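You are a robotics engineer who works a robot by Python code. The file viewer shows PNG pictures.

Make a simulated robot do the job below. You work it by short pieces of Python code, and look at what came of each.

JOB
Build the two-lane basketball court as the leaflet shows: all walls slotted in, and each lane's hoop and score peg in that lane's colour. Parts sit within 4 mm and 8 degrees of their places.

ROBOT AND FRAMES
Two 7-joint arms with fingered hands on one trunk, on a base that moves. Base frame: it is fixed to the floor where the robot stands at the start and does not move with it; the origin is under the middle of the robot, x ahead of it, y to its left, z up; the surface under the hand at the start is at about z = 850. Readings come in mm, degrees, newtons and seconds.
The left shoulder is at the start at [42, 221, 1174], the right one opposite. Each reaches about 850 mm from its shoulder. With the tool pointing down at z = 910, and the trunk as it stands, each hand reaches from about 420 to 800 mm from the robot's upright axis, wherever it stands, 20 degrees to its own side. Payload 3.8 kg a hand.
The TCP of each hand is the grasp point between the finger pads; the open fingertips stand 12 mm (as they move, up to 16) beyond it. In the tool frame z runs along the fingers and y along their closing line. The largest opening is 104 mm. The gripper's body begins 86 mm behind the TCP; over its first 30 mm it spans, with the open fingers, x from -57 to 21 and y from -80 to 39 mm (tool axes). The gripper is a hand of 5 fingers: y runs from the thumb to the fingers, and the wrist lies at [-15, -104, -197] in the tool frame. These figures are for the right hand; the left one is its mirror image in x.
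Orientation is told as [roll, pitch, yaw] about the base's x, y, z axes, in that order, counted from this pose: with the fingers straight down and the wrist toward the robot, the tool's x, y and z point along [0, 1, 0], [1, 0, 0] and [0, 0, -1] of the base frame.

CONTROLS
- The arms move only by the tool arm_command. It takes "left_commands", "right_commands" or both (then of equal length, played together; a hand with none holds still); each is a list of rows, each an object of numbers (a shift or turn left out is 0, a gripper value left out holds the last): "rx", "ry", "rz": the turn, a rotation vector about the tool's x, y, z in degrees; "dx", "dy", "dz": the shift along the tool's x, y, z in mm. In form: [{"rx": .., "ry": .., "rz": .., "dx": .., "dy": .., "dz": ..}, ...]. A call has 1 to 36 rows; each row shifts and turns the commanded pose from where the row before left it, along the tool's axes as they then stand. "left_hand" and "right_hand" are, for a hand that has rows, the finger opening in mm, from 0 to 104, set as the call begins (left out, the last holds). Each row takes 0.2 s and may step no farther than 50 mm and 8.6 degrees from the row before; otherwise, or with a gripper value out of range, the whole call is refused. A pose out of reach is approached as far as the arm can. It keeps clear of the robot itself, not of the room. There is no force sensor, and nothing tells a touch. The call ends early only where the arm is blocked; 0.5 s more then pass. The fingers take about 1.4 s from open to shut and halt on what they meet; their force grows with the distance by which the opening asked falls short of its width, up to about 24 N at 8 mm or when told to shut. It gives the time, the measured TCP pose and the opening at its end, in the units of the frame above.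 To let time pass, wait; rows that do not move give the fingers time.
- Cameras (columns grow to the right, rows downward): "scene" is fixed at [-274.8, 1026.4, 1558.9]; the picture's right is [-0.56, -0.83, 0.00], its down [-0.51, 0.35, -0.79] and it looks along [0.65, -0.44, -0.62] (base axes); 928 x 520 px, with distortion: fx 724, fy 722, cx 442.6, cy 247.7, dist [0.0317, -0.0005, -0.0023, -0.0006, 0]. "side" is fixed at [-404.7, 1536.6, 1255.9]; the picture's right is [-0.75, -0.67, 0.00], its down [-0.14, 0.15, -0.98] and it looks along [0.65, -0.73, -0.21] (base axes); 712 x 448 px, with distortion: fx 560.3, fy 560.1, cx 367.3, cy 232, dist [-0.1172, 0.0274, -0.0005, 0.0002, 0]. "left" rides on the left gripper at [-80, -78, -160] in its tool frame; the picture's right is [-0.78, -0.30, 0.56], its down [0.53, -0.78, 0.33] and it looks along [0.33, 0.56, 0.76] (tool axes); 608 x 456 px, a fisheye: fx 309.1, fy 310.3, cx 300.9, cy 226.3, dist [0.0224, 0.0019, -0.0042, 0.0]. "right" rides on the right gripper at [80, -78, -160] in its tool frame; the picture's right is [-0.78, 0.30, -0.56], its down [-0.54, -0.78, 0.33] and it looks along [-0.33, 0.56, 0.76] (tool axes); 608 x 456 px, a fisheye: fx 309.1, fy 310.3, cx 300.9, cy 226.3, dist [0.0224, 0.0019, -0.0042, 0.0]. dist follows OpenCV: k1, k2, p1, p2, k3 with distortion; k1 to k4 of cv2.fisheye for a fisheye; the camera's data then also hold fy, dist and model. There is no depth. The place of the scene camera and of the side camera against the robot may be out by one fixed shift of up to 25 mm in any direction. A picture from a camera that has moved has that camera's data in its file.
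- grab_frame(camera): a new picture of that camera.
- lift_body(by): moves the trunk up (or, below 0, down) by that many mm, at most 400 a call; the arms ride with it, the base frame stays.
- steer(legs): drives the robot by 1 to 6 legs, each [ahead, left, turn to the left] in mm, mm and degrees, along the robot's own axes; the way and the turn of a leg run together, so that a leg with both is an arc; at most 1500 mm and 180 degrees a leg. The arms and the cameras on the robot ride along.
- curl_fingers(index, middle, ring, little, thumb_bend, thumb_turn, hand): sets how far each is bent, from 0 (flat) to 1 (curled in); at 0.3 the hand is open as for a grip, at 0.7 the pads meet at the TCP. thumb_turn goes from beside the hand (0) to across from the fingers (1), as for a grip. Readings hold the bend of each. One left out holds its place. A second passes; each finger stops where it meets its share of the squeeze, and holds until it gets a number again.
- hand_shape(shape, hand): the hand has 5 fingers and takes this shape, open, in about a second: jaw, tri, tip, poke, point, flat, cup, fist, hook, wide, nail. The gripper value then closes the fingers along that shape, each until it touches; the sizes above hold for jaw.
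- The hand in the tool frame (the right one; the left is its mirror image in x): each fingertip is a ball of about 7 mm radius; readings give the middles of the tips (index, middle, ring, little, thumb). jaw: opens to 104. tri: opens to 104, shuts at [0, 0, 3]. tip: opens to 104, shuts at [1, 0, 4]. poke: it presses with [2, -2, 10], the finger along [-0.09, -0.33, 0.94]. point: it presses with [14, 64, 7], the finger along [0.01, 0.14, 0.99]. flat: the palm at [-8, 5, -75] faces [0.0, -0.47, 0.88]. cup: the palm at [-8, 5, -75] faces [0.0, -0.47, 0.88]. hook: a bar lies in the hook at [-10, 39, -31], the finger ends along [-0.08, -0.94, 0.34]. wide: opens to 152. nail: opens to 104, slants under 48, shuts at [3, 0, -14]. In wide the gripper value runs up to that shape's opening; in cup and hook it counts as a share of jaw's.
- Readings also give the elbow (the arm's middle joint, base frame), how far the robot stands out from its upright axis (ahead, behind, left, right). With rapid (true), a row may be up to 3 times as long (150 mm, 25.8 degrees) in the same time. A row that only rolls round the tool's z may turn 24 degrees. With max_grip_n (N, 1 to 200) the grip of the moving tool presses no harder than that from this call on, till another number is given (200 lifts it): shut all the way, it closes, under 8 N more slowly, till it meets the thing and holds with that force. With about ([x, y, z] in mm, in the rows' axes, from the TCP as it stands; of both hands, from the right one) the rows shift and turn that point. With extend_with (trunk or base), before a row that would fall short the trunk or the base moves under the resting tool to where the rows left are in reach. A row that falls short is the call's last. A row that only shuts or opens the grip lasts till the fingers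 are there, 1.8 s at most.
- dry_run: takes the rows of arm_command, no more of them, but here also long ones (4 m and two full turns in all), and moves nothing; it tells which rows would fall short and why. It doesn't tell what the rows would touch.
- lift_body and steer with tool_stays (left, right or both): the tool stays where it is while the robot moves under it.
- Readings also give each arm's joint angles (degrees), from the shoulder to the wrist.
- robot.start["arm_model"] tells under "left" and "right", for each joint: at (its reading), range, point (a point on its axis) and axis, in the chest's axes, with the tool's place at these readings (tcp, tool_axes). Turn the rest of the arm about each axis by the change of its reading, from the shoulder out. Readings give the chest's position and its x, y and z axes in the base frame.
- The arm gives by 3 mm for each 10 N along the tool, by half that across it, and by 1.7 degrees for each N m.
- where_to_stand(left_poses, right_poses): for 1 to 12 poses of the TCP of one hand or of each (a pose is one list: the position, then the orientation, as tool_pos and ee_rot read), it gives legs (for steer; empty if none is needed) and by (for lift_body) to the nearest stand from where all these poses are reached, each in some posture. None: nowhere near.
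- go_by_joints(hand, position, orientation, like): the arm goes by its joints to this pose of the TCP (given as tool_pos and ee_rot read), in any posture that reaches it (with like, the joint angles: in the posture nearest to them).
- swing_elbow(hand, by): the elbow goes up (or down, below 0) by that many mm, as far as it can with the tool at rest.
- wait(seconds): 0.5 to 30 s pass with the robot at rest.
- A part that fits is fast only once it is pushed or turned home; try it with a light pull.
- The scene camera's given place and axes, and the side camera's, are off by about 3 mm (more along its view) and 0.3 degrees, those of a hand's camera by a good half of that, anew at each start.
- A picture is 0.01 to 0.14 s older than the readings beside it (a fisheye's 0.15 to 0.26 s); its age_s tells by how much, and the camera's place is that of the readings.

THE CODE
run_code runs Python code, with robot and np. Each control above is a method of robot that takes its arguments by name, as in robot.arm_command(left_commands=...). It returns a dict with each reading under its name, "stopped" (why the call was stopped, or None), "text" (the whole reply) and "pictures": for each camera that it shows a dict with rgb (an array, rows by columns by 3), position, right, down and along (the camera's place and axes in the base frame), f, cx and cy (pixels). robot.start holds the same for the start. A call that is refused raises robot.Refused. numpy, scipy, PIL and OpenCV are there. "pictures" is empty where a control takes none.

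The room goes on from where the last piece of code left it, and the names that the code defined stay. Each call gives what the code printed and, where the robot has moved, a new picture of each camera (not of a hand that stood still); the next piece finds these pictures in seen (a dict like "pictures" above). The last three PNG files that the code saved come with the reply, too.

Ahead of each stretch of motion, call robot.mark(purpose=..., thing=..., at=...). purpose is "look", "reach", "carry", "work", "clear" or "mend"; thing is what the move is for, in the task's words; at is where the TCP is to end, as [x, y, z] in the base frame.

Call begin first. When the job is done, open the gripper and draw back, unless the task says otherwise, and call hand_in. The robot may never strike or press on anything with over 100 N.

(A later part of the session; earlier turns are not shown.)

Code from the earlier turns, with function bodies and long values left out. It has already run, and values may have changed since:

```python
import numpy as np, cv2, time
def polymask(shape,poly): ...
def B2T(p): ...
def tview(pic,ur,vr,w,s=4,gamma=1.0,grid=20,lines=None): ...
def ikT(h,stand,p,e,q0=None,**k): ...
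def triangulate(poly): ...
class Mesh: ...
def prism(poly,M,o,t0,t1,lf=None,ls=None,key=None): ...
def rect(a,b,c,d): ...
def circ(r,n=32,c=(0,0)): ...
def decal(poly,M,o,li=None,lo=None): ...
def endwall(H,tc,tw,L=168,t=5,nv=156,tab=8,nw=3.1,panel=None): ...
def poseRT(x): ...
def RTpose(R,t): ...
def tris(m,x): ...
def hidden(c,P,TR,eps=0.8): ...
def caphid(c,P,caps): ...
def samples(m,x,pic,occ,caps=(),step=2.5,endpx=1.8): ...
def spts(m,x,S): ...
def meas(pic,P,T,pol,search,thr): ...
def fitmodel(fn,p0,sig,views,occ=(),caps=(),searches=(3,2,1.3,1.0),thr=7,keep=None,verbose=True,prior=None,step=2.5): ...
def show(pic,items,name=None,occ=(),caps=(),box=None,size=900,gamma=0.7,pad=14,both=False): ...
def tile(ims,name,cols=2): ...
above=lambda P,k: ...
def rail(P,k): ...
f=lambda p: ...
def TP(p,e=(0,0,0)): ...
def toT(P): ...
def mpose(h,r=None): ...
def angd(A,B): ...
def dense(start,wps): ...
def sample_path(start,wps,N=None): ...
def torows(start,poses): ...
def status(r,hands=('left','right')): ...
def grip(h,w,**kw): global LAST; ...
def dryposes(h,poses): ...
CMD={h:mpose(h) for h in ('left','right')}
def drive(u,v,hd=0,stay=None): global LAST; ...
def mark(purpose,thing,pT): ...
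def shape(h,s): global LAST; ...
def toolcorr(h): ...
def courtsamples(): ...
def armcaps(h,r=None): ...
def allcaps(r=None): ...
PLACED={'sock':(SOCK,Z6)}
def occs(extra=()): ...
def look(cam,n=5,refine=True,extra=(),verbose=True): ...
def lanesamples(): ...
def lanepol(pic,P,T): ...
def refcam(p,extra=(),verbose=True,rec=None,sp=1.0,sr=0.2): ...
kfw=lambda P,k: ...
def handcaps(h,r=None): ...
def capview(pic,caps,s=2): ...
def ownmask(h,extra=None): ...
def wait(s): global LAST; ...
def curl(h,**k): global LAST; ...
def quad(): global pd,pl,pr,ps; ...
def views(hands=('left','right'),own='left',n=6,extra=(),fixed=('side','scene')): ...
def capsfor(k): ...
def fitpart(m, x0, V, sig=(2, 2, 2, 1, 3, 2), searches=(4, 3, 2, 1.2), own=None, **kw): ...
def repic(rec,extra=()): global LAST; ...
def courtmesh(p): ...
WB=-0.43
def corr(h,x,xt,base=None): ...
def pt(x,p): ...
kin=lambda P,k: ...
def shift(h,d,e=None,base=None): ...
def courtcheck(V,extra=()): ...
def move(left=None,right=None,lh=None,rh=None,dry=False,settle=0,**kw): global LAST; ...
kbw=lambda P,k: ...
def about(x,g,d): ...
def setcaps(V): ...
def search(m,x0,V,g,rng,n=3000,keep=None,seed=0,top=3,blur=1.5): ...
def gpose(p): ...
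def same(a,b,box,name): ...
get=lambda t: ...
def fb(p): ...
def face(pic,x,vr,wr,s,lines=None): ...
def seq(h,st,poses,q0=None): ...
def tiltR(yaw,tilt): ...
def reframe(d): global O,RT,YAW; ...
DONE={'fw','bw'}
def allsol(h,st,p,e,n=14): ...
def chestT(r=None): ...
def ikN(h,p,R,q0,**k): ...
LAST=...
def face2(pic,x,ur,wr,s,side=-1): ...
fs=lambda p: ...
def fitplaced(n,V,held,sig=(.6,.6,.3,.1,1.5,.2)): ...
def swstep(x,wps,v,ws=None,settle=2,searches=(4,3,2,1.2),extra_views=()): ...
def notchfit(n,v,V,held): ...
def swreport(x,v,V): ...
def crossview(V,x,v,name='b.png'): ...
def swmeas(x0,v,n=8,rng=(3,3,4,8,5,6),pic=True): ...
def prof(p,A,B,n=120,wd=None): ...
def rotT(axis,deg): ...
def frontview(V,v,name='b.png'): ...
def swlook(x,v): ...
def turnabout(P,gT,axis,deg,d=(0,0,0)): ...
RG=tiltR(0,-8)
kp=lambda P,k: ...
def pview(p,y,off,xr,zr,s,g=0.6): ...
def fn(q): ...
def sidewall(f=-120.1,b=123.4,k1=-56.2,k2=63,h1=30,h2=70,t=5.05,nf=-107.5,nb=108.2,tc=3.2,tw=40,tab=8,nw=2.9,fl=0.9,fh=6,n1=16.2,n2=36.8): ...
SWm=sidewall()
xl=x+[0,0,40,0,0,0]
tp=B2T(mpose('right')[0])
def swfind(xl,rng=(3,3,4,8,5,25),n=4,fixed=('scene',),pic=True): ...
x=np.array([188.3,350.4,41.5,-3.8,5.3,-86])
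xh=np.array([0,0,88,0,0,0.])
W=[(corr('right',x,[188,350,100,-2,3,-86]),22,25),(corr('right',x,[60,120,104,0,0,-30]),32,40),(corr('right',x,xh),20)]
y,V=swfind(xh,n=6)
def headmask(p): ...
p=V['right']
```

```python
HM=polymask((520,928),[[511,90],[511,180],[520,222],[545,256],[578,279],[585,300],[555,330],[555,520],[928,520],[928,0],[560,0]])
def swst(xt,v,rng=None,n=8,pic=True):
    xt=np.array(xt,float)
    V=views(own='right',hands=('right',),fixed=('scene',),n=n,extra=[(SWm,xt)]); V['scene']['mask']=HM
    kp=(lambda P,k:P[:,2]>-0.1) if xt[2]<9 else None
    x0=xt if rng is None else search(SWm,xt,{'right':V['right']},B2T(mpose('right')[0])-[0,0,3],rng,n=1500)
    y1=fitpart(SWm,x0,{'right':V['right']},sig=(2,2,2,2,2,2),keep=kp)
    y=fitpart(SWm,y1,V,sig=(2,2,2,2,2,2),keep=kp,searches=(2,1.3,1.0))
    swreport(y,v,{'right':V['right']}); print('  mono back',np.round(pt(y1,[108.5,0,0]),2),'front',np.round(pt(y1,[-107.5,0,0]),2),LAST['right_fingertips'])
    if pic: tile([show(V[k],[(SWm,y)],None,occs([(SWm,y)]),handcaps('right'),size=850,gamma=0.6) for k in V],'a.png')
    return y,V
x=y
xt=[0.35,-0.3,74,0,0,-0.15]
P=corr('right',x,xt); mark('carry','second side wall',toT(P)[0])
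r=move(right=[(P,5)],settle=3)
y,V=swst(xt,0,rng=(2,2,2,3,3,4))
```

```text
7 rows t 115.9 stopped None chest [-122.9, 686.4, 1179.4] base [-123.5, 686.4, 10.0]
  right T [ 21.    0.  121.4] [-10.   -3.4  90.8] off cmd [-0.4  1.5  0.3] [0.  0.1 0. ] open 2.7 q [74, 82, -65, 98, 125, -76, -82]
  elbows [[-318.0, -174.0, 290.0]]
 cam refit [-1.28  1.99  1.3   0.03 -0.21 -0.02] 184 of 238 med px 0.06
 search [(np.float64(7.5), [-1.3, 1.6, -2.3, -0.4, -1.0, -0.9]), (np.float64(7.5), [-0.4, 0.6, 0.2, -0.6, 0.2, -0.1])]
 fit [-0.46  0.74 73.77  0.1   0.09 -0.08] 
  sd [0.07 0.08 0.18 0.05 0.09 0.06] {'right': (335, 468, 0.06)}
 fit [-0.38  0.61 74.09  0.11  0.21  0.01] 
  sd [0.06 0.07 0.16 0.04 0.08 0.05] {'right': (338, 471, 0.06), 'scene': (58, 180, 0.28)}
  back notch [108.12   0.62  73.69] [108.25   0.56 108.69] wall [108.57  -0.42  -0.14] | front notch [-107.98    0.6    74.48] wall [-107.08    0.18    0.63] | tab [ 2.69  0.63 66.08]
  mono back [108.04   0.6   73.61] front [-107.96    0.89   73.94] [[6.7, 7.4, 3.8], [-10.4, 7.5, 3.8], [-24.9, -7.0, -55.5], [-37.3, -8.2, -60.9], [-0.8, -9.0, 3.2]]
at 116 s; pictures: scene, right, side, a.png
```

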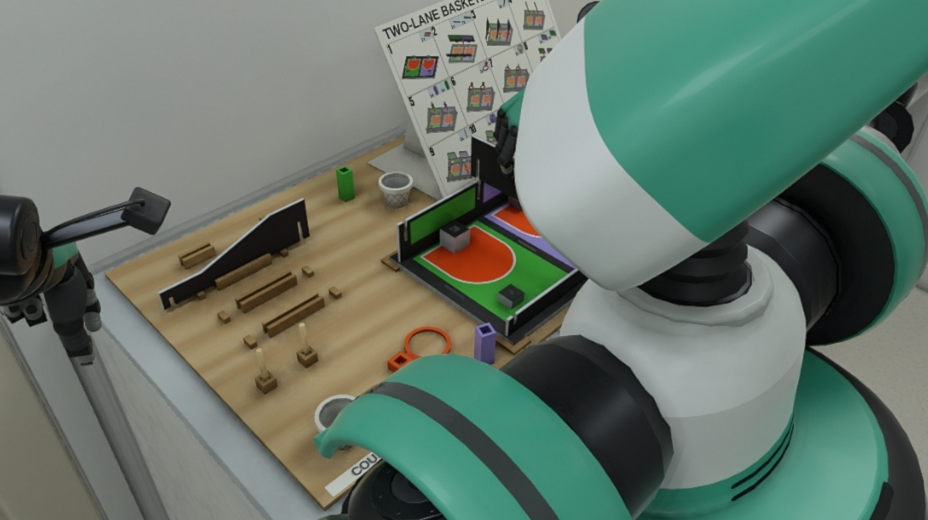

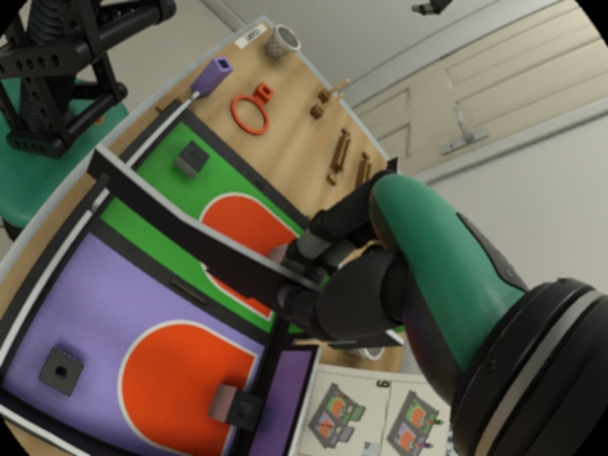

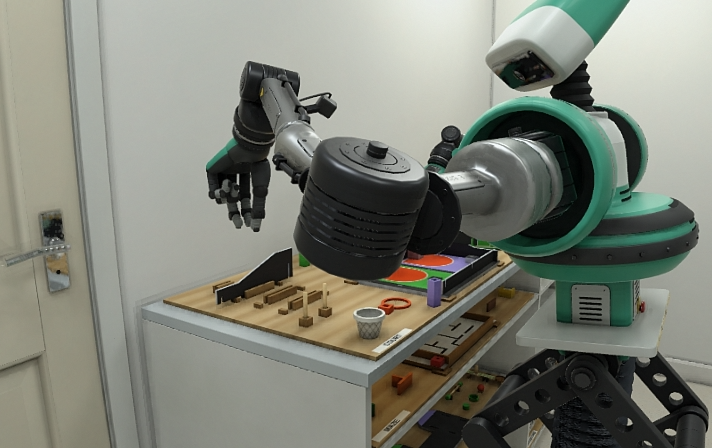

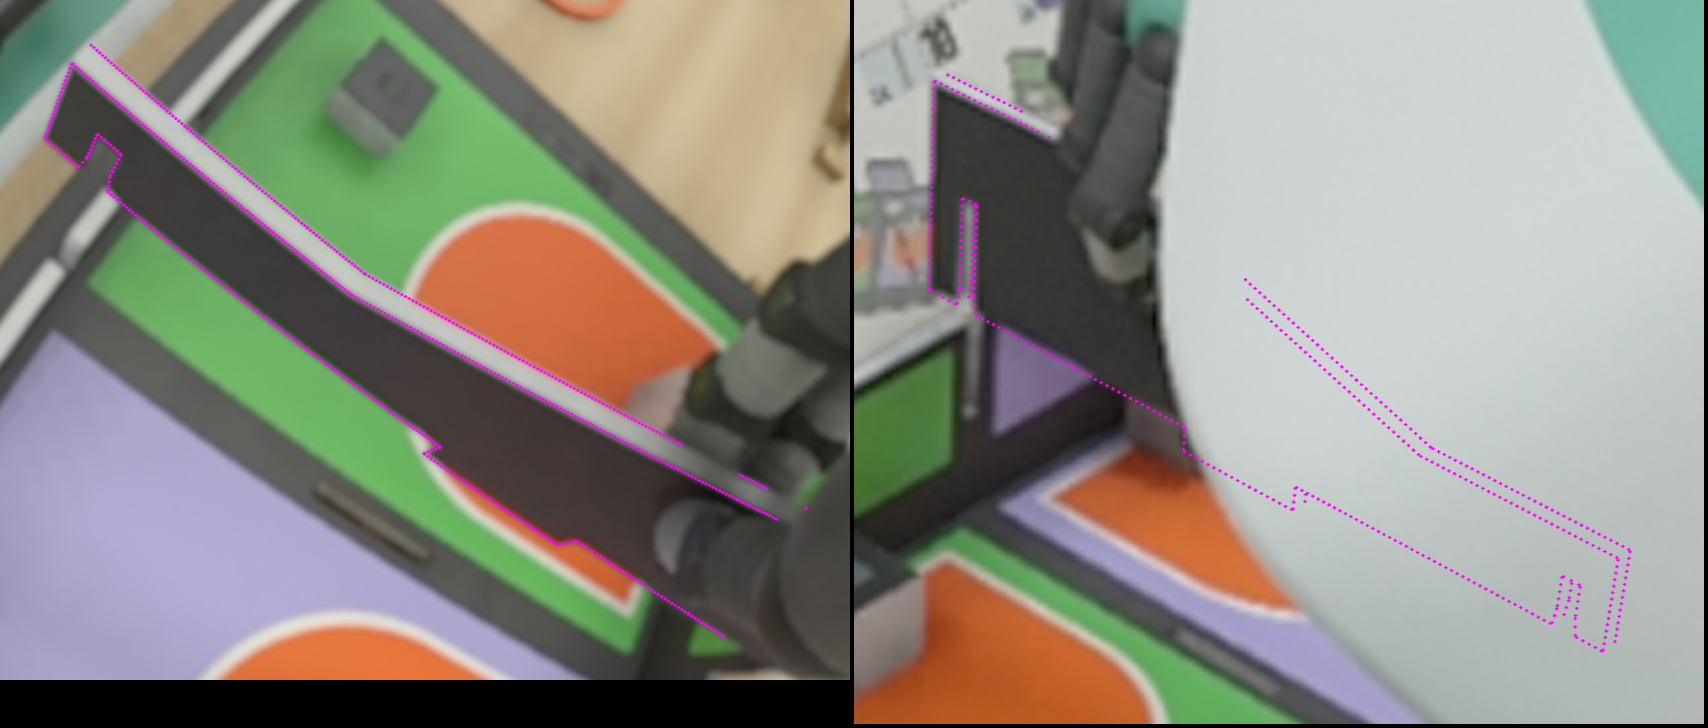

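```python
x=y
xt=[0.35,-0.2,36.5,0,0,-0.15]
W=[(corr('right',x,[0.35,-0.2,71.5,0,0,-0.15]),2),(corr('right',x,[0.35,-0.2,63,0,0,-0.15]),4),(corr('right',x,xt),8)]
mark('carry','second side wall',toT(W[-1][0])[0])
r=move(right=W,settle=2)
y,V=swst(xt,0,rng=(2,2,2,3,3,4))
```

```text
10 rows t 118.0 stopped None chest [-122.9, 686.4, 1179.4] base [-123.5, 686.4, 10.0]
  right T [23.1 -1.5 83.5] [-10.   -3.4  90.8] off cmd [ 1.2  0.8 -0.1] [ 0.2 -0.   0.2] open 2.7 q [70, 82, -66, 98, 125, -72, -86]
  elbows [[-318.0, -173.0, 287.0]]
 cam refit [-1.46  0.87  0.7  -0.09 -0.17  0.05] 151 of 233 med px 0.06
 search [(np.float64(7.1), [0.1, 0.7, -2.5, 0.2, -0.5, -0.5]), (np.float64(7.1), [-1.4, -0.1, -1.4, 0.6, -2.4, -1.3])]
 fit [ 0.45 -0.85 36.88  0.16  0.09 -0.16] 
  sd [0.07 0.08 0.18 0.05 0.11 0.07] {'right': (321, 448, 0.06)}
 fit [ 0.57 -1.   37.24  0.16  0.36  0.  ] 
  sd [0.06 0.07 0.16 0.05 0.08 0.05] {'right': (321, 449, 0.07), 'scene': (42, 165, 0.18)}
  back notch [109.07  -1.    36.56] [109.29  -1.1   71.56] wall [109.3   -0.12   0.39] | front notch [-107.02   -1.     37.9 ] wall [-106.74    0.48   -0.78] | tab [ 3.62 -0.98 29.22]
  mono back [108.95  -1.16  36.71] front [-107.05   -0.54   37.05] [[6.7, 7.4, 3.8], [-10.4, 7.5, 3.8], [-24.9, -7.0, -55.5], [-37.3, -8.2, -60.9], [-0.8, -9.0, 3.2]]
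at 118 s; pictures: scene, right, side, a.png
```

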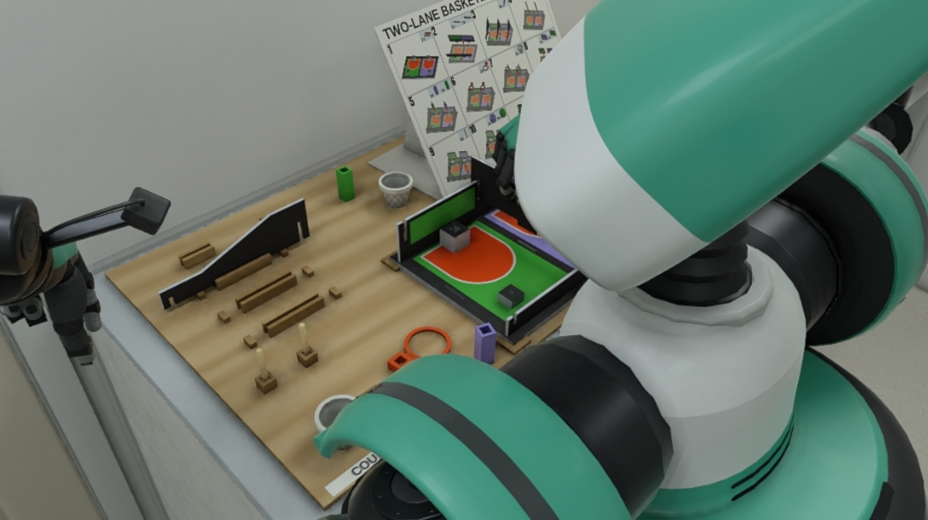

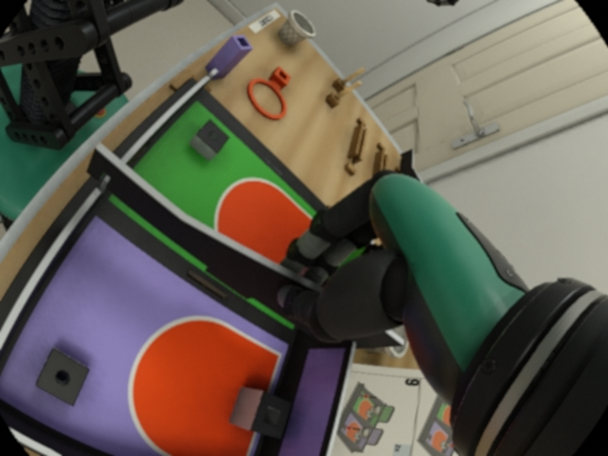

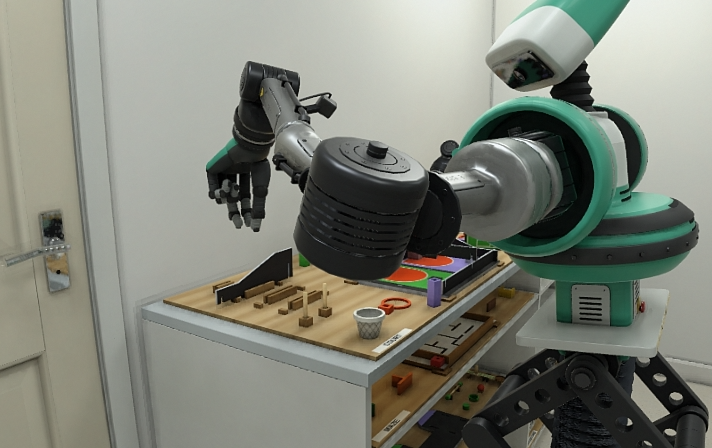

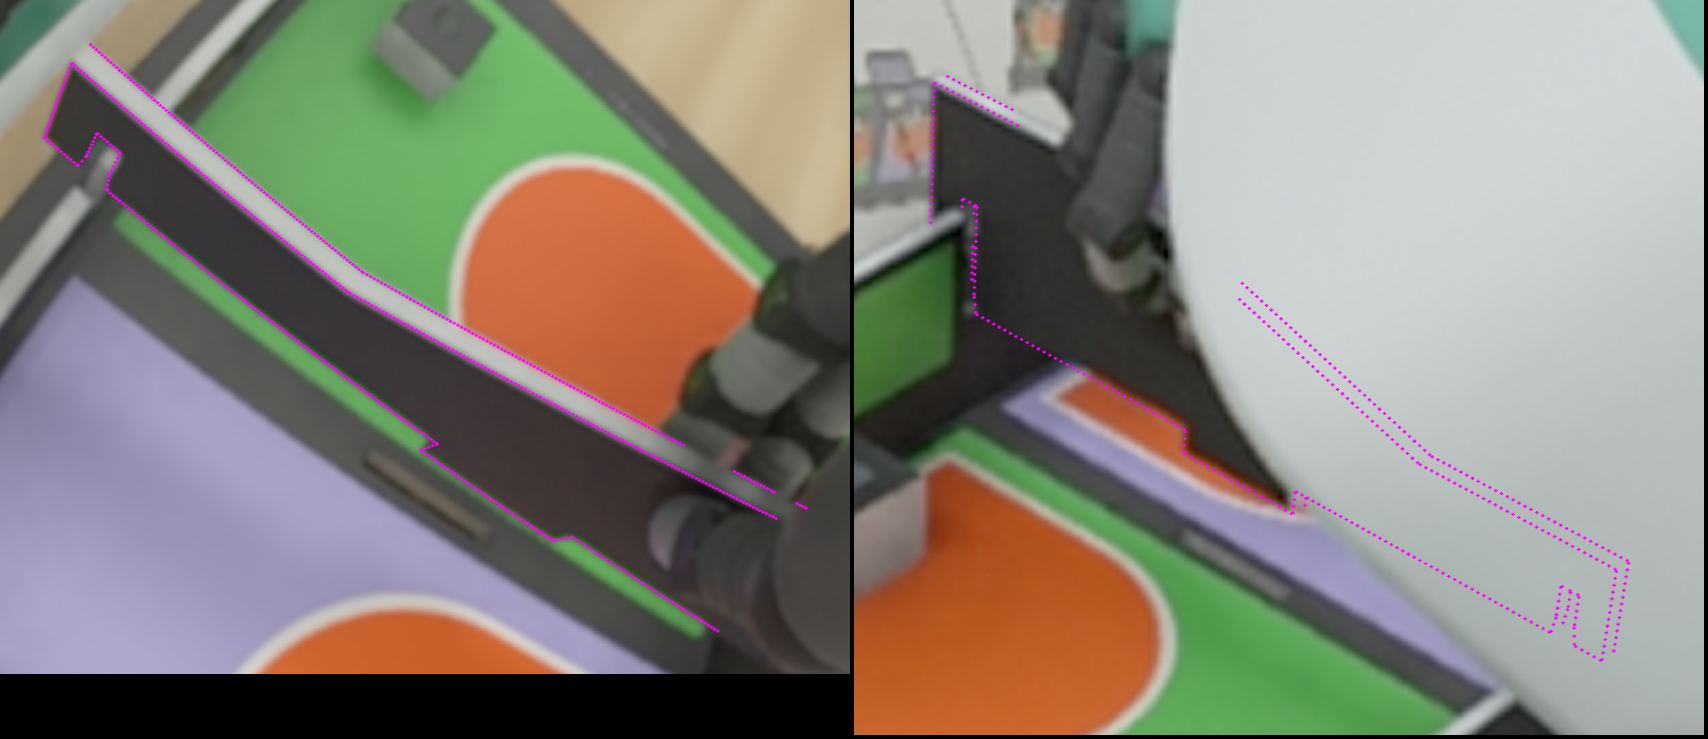

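```python
x=np.array([0.5,-0.93,37.0,0.16,0.25,-0.08])
xt=[0.4,-0.05,17,0,0,-0.15]
W=[(corr('right',x,[0.4,-0.1,35.5,0,0,-0.15]),1.5),(corr('right',x,[0.4,-0.1,27,0,0,-0.15]),2.5),(corr('right',x,xt),4)]
mark('carry','second side wall',toT(W[-1][0])[0])
r=move(right=W,settle=2)
y,V=swst(xt,0,rng=(2,2,3,3,5,4)); frontview(V,0)
```

```text
11 rows t 120.3 stopped None chest [-122.9, 686.4, 1179.4] base [-123.5, 686.4, 10.0]
  right T [20.  -2.6 63.3] [-10.3  -3.1  90.8] off cmd [-1.6 -1.3 -0.3] [0.2 0.1 0.2] open 2.7 q [68, 82, -67, 98, 124, -69, -88]
  elbows [[-320.0, -176.0, 284.0]]
 cam refit [-0.79  0.75  0.87 -0.05 -0.15 -0.02] 118 of 193 med px 0.05
 search [(np.float64(6.4), [-0.8, -1.1, 0.4, 0.5, -0.5, 0.3]), (np.float64(6.4), [-1.0, 0.0, -1.5, 0.3, -0.9, 0.1])]
 fit [-0.09 -0.67 16.48 -0.18 -0.49  0.  ] 
  sd [0.08 0.11 0.23 0.11 0.14 0.09] {'right': (267, 434, 0.05)}
 fit [ 0.05 -0.86 16.88 -0.24 -0.2   0.19] 
  sd [0.07 0.1  0.2  0.1  0.1  0.07] {'right': (267, 436, 0.06), 'scene': (36, 151, 0.19)}
  back notch [108.55  -0.5   17.25] [108.43  -0.36  52.25] wall [109.23  -0.4   -0.23] | front notch [-107.55   -1.21   16.51] wall [-106.73    0.     -1.01] | tab [ 3.18 -0.88  8.89]
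  mono back [108.4   -0.66  17.41] front [-107.59   -0.67   15.56] [[6.7, 7.4, 3.8], [-10.4, 7.5, 3.8], [-24.9, -7.0, -55.5], [-37.3, -8.2, -60.9], [-0.8, -9.0, 3.2]]
at 120 s; pictures: scene, right, side, a.png, b.png
```

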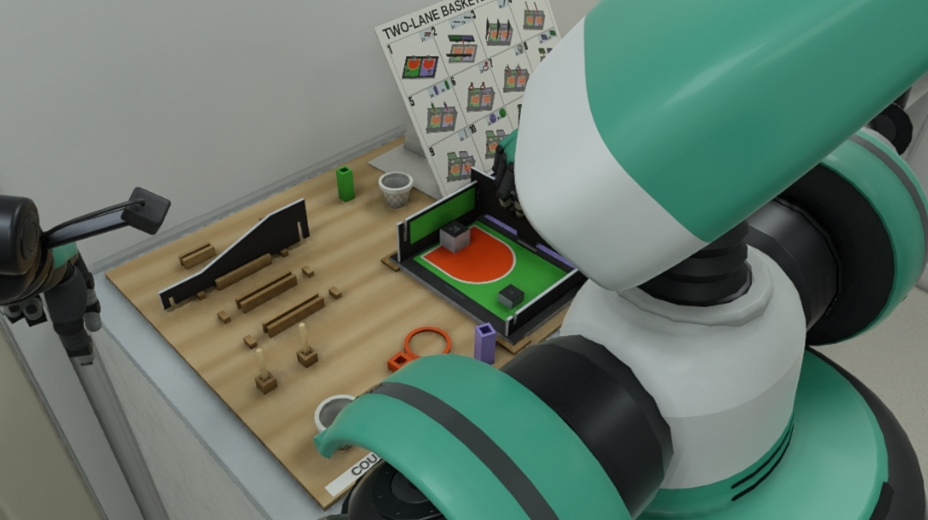

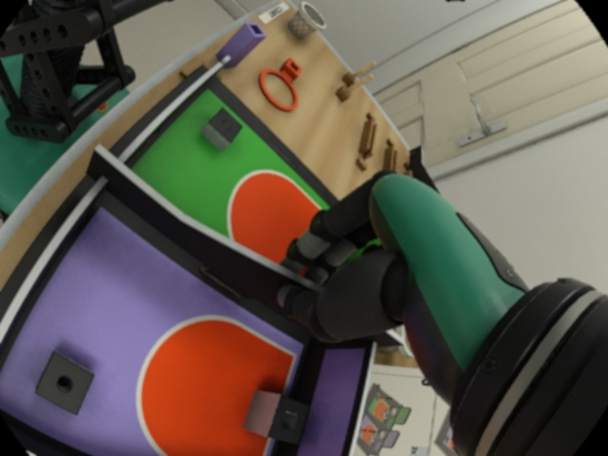

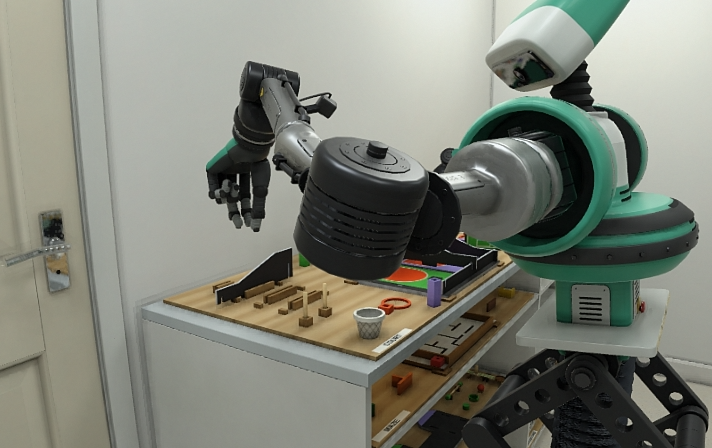

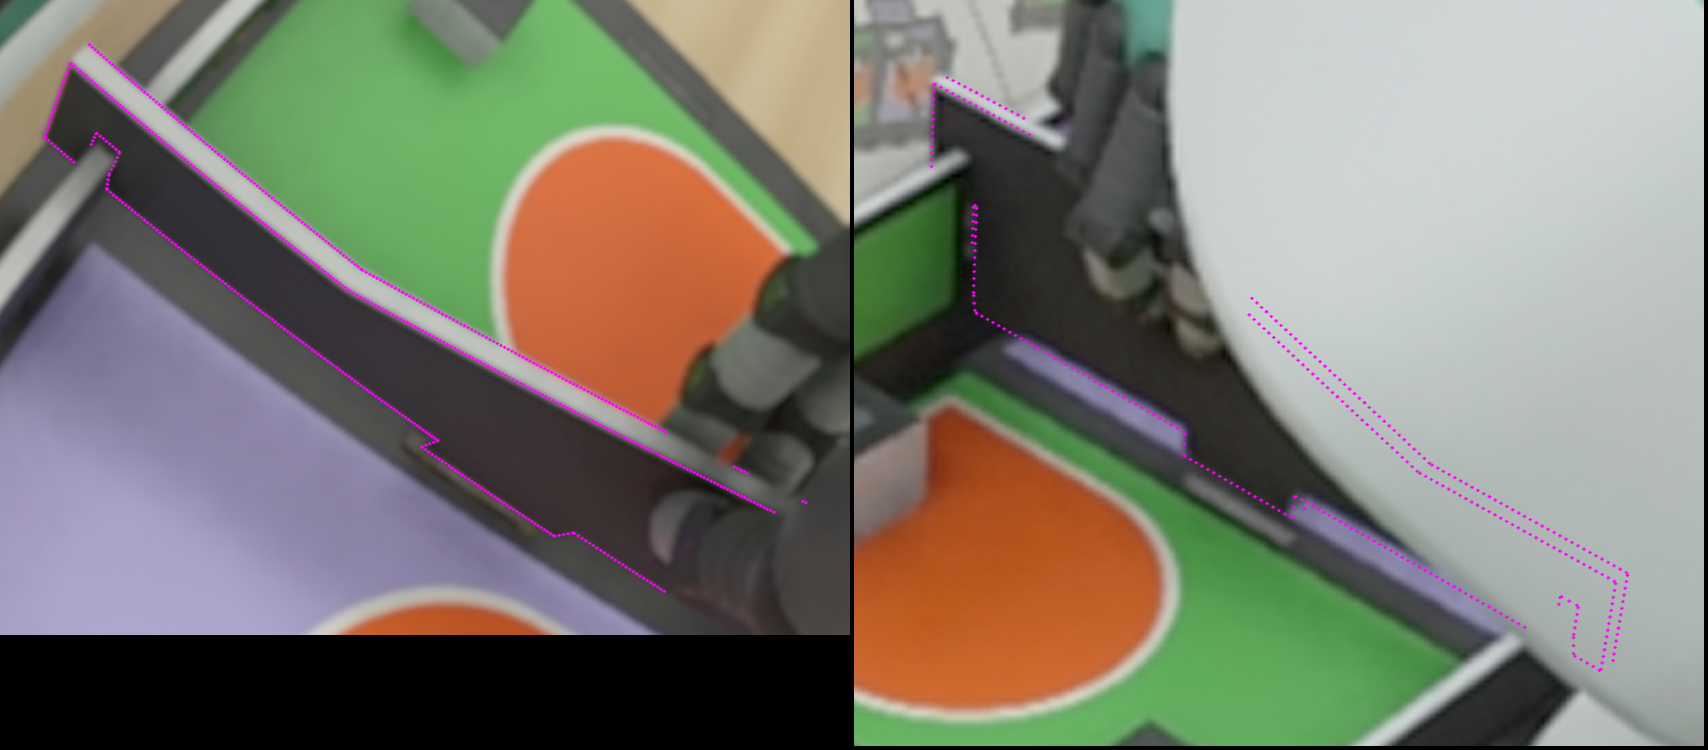

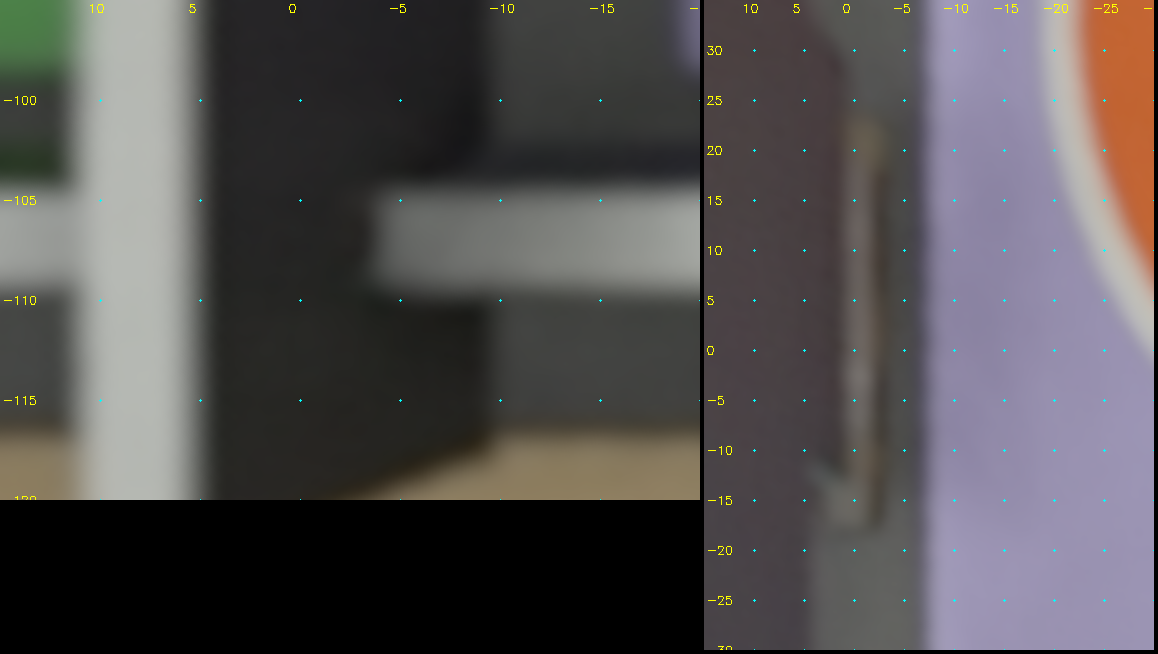

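```python
x=np.array([0.0,-0.78,16.7,-0.2,-0.3,0.1])
xt=[0.3,-0.1,9.3,0,0,-0.15]
W=[(corr('right',x,[0.3,-0.1,15.7,0,0,-0.15]),1.2),(corr('right',x,xt),2)]
mark('carry','second side wall',toT(W[-1][0])[0])
r=move(right=W,settle=2)
y,V=swst(xt,0,rng=(2,2,3,3,3,2)); frontview(V,0)
```

```text
8 rows t 122.0 stopped None chest [-122.9, 686.4, 1179.4] base [-123.5, 686.4, 10.0]
  right T [22.4 -0.1 56.6] [-10.   -3.4  90.3] off cmd [0.2 0.7 0.5] [ 0.2 -0.  -0. ] open 2.7 q [68, 81, -68, 97, 125, -68, -88]
  elbows [[-319.0, -173.0, 280.0]]
 cam refit [-1.81  0.32  0.75 -0.05 -0.11  0.04] 108 of 194 med px 0.04
 search [(np.float64(6.2), [-2.6, 1.9, -2.7, -0.1, -2.8, -1.9]), (np.float64(6.2), [-1.0, 1.6, -1.3, -0.5, -1.4, -1.2])]
 fit [ 0.09  0.44  9.5  -0.29  0.04 -0.72] 
  sd [0.09 0.13 0.23 0.13 0.15 0.1 ] {'right': (261, 430, 0.05)}
 fit [ 0.24  0.35  9.85 -0.26  0.46 -0.43] 
  sd [0.08 0.12 0.2  0.13 0.11 0.08] {'right': (262, 432, 0.06), 'scene': (27, 145, 0.32)}
  back notch [108.73  -0.46   8.97] [109.02  -0.3   43.97] wall [109.55  -0.15   0.12] | front notch [-107.36    1.16   10.72] wall [-106.56    0.     -0.71] | tab [3.27 0.29 1.82]
  mono back [108.58  -0.92   9.43] front [-107.4     1.78    9.58] [[6.7, 7.4, 3.8], [-10.4, 7.5, 3.8], [-24.9, -7.0, -55.5], [-37.3, -8.2, -60.9], [-0.5, -9.2, 3.3]]
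at 122 s; pictures: scene, right, side, a.png, b.png
```

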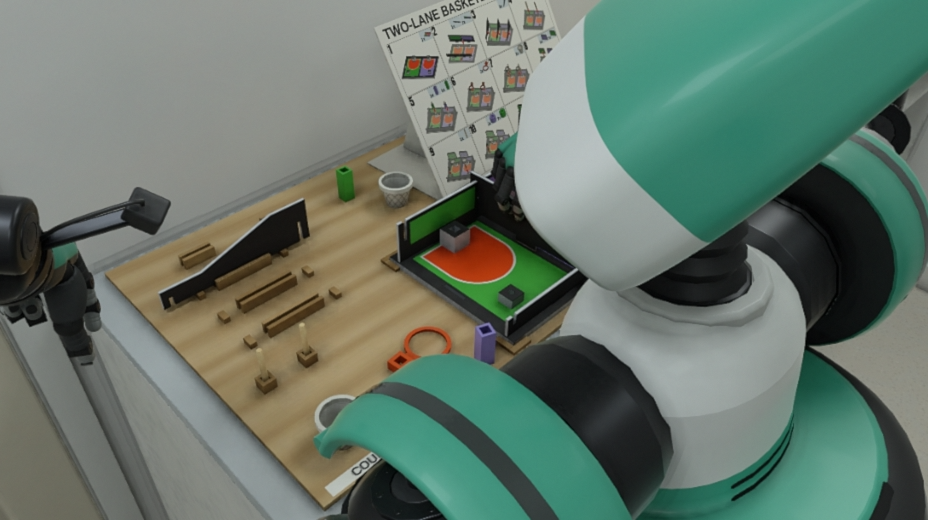

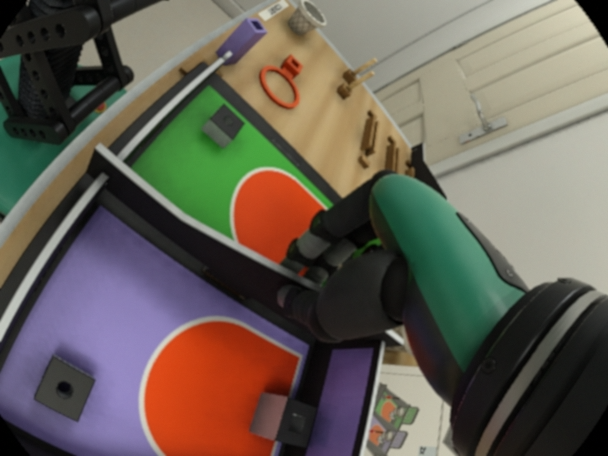

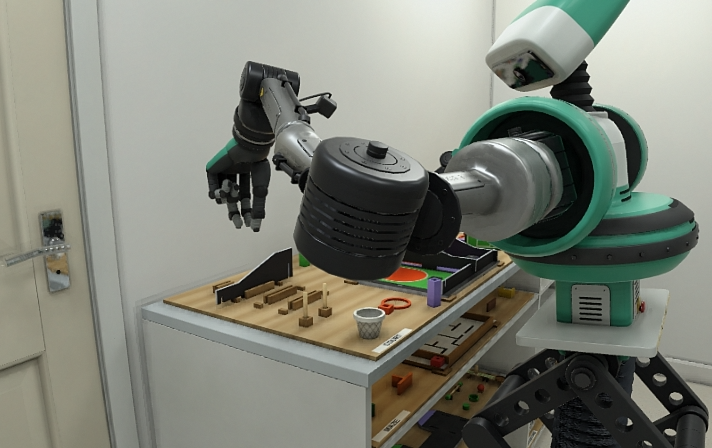

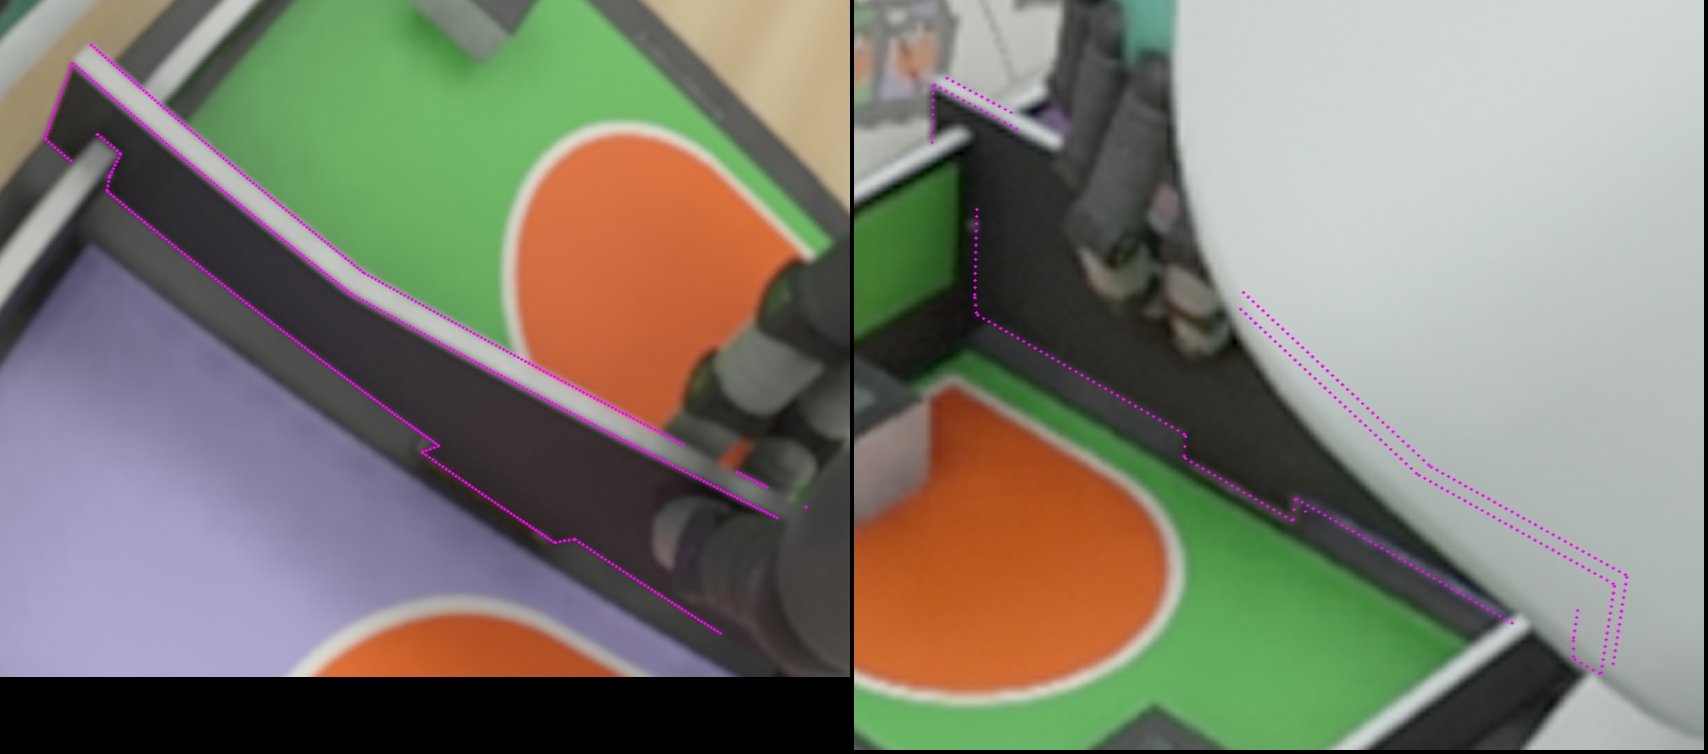

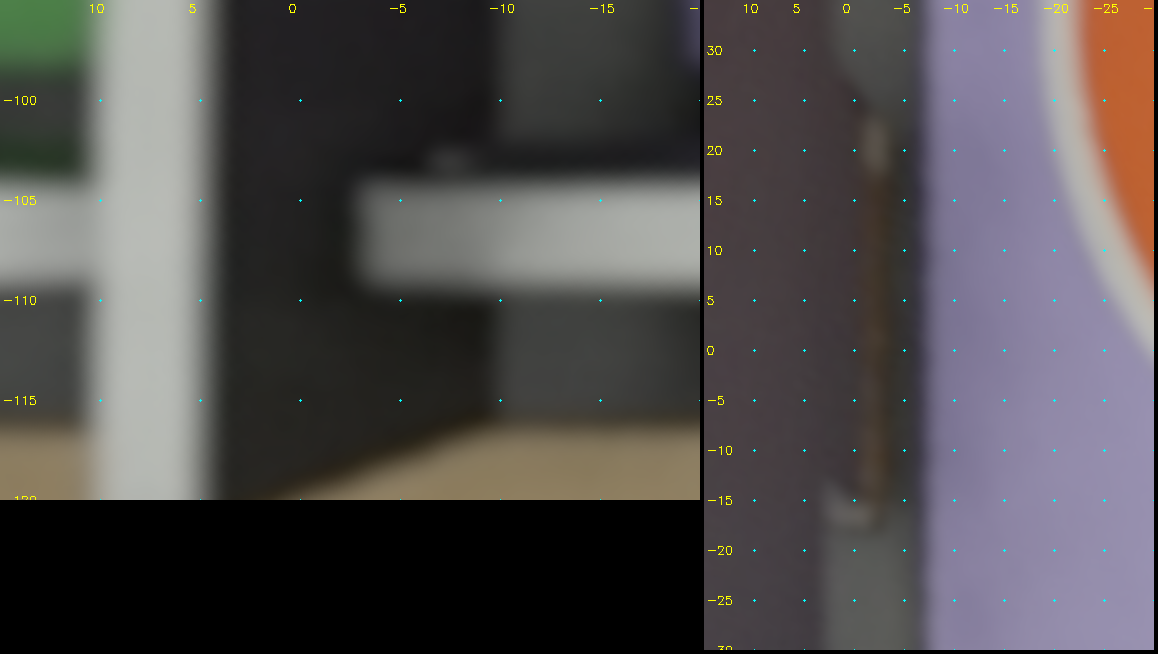

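```python
x=np.array([0.2,0.38,9.8,-0.26,0.35,-0.45])
W=[(corr('right',x,[0.2,0.05,8.3,0,0,-0.2]),1.2),(corr('right',x,[0.2,0.05,-2.5,0,0,-0.2]),2.5)]
mark('work','second side wall',toT(W[-1][0])[0])
r=move(right=W,settle=2)
y,V=swst([0.2,0,-0.4,0,0,0],0,rng=(2,2,8,3,3,2)); frontview(V,0)
```

```text
9 rows t 124.1 stopped None chest [-123.3, 686.6, 1179.4] base [-123.5, 686.4, 10.0]
  right T [21.9 -1.1 46.4] [-10.4  -3.9  90.4] off cmd [0.  0.3 2.4] [ 0.1 -0.2 -0.2] open 2.4 q [66, 81, -68, 97, 125, -67, -90]
  elbows [[-320.0, -174.0, 281.0]]
 cam refit [-1.01  1.89  0.19 -0.2  -0.16 -0.03] 96 of 190 med px 0.04
 search [(np.float64(6.7), [0.1, -1.1, 1.2, -7.1, -1.1, -1.6]), (np.float64(6.7), [0.9, -1.8, 2.8, -6.5, 1.1, -0.3])]
 fit [ 2.3  -8.63  7.74 -7.48  2.29  0.99] 
  sd [0.13 0.14 0.33 0.09 0.17 0.09] {'right': (241, 404, 0.1)}
 fit [ 2.44 -8.48  7.41 -7.5   2.56  1.12] 
  sd [0.1  0.1  0.22 0.08 0.12 0.07] {'right': (236, 402, 0.09), 'scene': (14, 127, 0.25)}
  back notch [110.81  -6.36   2.56] [112.27  -1.77  37.22] wall [109.45  -0.15  -0.08] | front notch [-105.03  -10.58   12.22] wall [-106.73    0.     -0.53] | tab [ 5.2  -9.47 -0.66]
  mono back [110.7   -6.75   3.4 ] front [-105.1   -10.49   12.05] [[6.8, 5.8, 3.9], [-10.4, 7.5, 3.8], [-24.9, -7.0, -55.5], [-37.3, -8.2, -60.9], [-0.5, -9.2, 3.3]]
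at 124 s; pictures: scene, right, side, a.png, b.png
```

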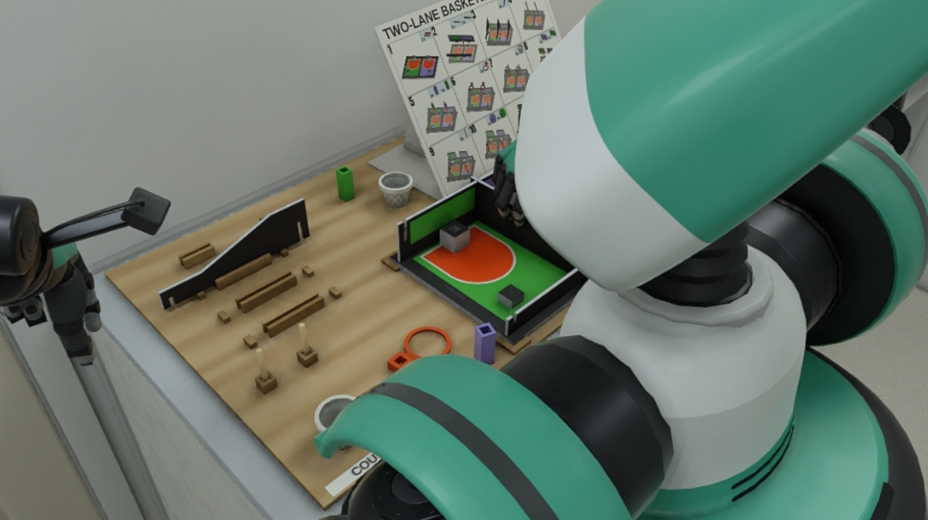

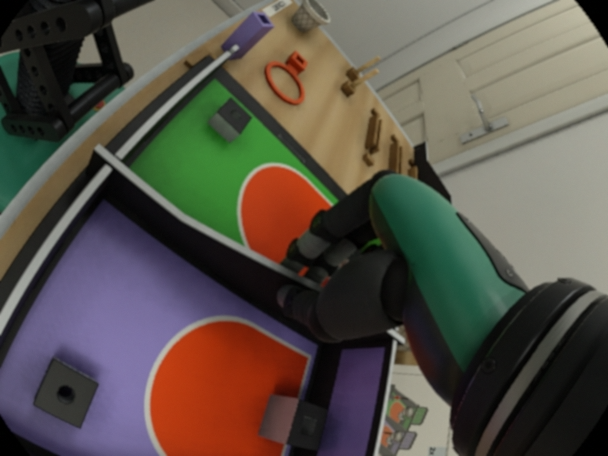

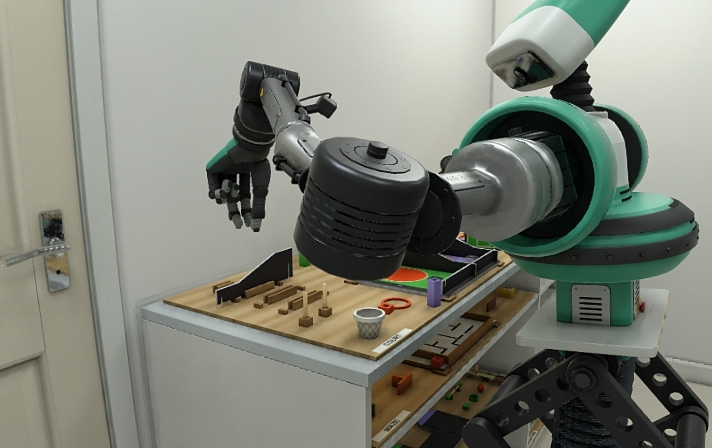

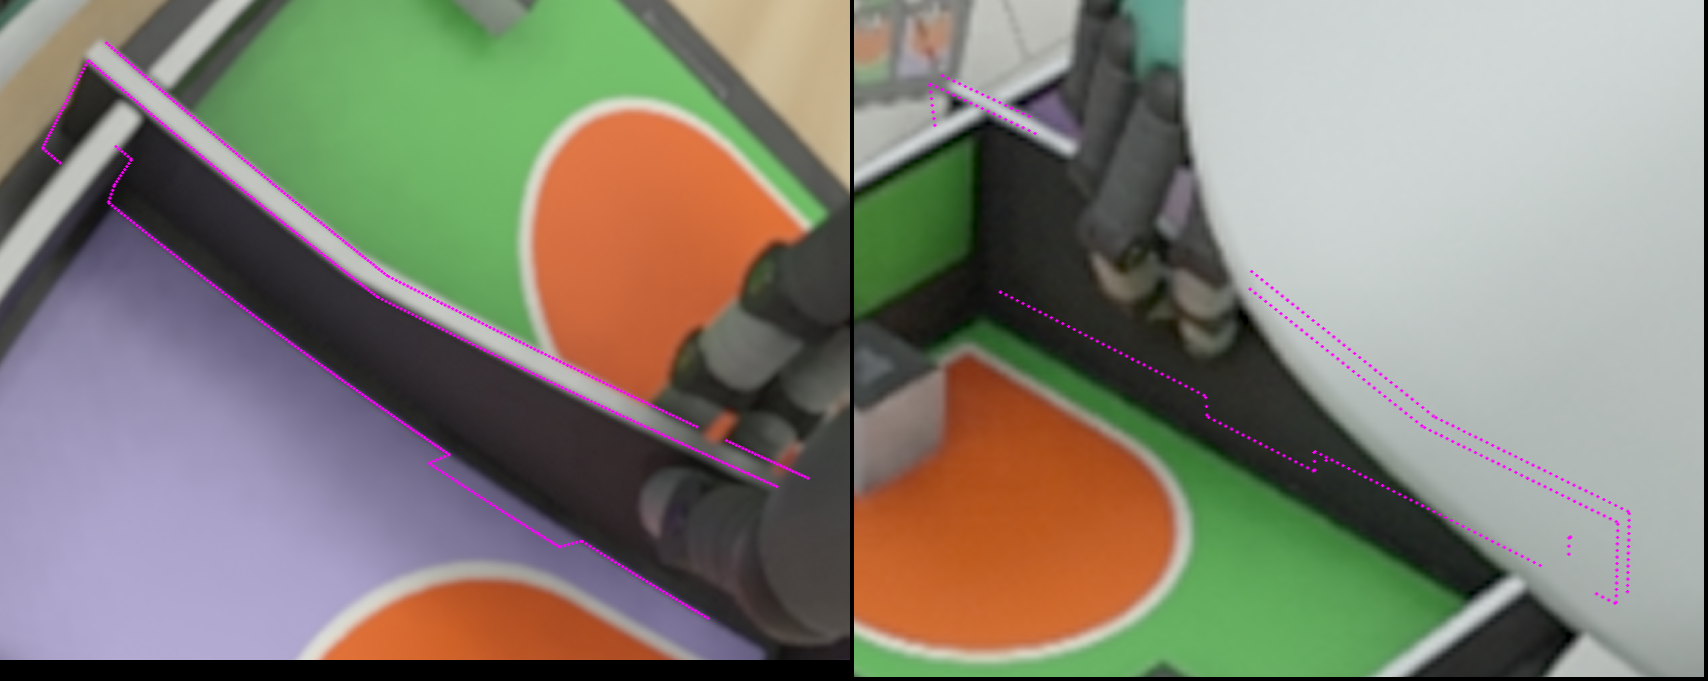

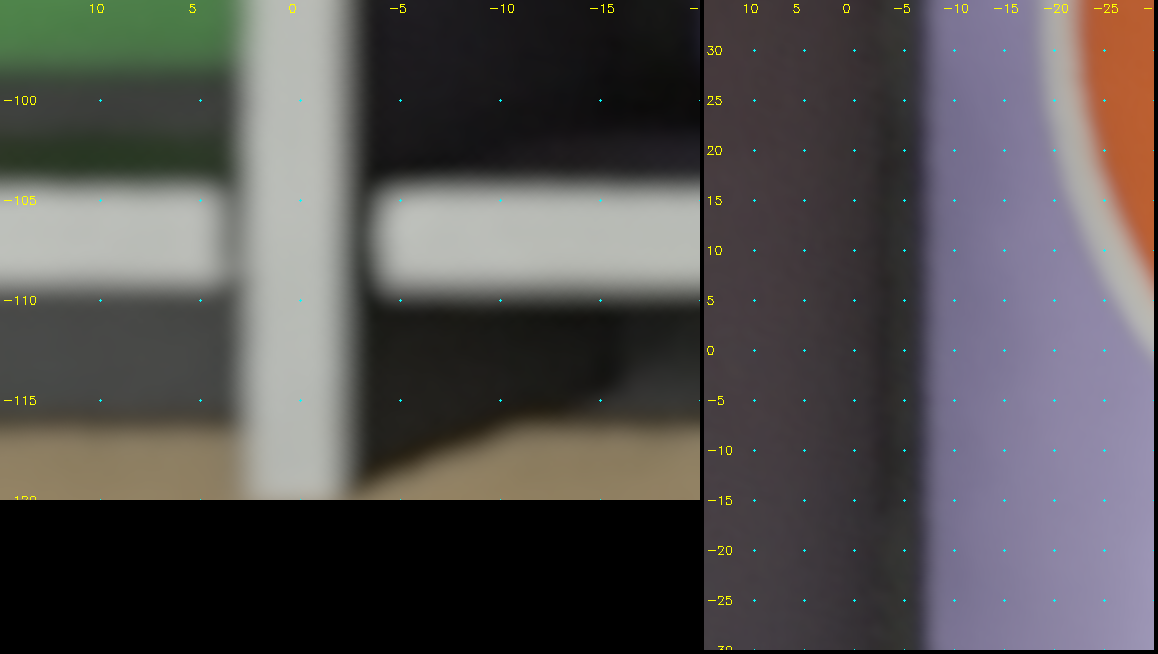

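```python
PLACED['sw2']=(SWm,np.array([0.4,0,WB,0,0,0.])); DONE.add('sw2')
def move(left=None,right=None,lh=None,rh=None,dry=False,settle=0,hold=0,**kw):
    global LAST
    W={h:w for h,w in (('left',left),('right',right)) if w}
    N=max(len(sample_path(CMD[h],w)) for h,w in W.items())
    PS={h:sample_path(CMD[h],w,N) for h,w in W.items()}
    for h in W: PS[h]=[CMD[h]]*hold+PS[h]+[PS[h][-1]]*settle
    N+=settle+hold
    rows={h:torows(CMD[h],PS[h]) for h in W}
    if dry:
        r=robot.dry_run(**{h+'_commands':rows[h][:36] for h in W}); print(N,'rows;',r['text']); return r
    for a in range(0,N,36):
        args={h+'_commands':rows[h][a:a+36] for h in W}
        if lh is not None and a==0: args['left_hand']=lh
        if rh is not None and a==0: args['right_hand']=rh
        r=robot.arm_command(**args,**kw); LAST=r
        for h in W: CMD[h]=PS[h][min(a+36,N)-1]
        if r['stopped']: print(r['text']); break
    print(N,'rows',end=' '); status(r,list(W)); print('  elbows',[np.round(B2T(r[h+'_elbow'])).tolist() for h in W]); return r
u=257.0
pT,e=toT(CMD['right'])
W=[(TP([pT[0],pT[1],108],e),20,25),(TP([u-8,315,125],RG),45,30),(TP([u,325,80],RG),25,5),(TP([u,325,46],RG),14)]
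r=robot.dry_run(right_commands=torows(CMD['right'],sample_path(CMD['right'],W))); print(r['text'])
if 'every row is in reach' in r['text']:
    mark('clear','second side wall',[pT[0],pT[1],108])
    r=move(right=[(shift('right',[0,0,1.5]),1)],rh=26,hold=1); print(LAST['right_fingertips'])
    mark('reach','third side wall',[u,325,46])
    r=move(right=W,settle=1)
```

```text
every row is in reach
right fingertips at the last pose, as now bent (base frame): [[557.0, 806.0, 911.0], [561.0, 788.0, 914.0], [548.0, 780.0, 975.0], [549.0, 769.0, 982.0], [543.0, 796.0, 913.0]]
3 rows t 125.2 stopped None chest [-123.0, 686.5, 1179.4] base [-123.5, 686.4, 10.0]
  right T [20.9 -1.1 45.1] [-10.3  -3.9  90.4] off cmd [-1.   0.2 -0.4] [ 0.2 -0.2 -0.2] open 19.2 q [66, 81, -68, 97, 125, -67, -90]
  elbows [[-320.0, -174.0, 281.0]]
[[7.0, 18.7, 3.9], [-10.8, 17.8, 4.8], [-24.9, -7.0, -55.5], [-37.3, -8.2, -60.9], [-1.0, -18.8, 3.3]]
22 rows t 129.8 stopped None chest [-121.8, 687.2, 1177.9] base [-123.5, 686.4, 10.0]
  right T [255.5 324.8  46.9] [-7.9  0.2  0.2] off cmd [-1.5 -0.2  0.9] [0.1 0.2 0.2] open 25.4 q [89, 4, -87, 50, 49, -68, 51]
  elbows [[-98.0, 122.0, 269.0]]
at 130 s; pictures: scene, right, side
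```

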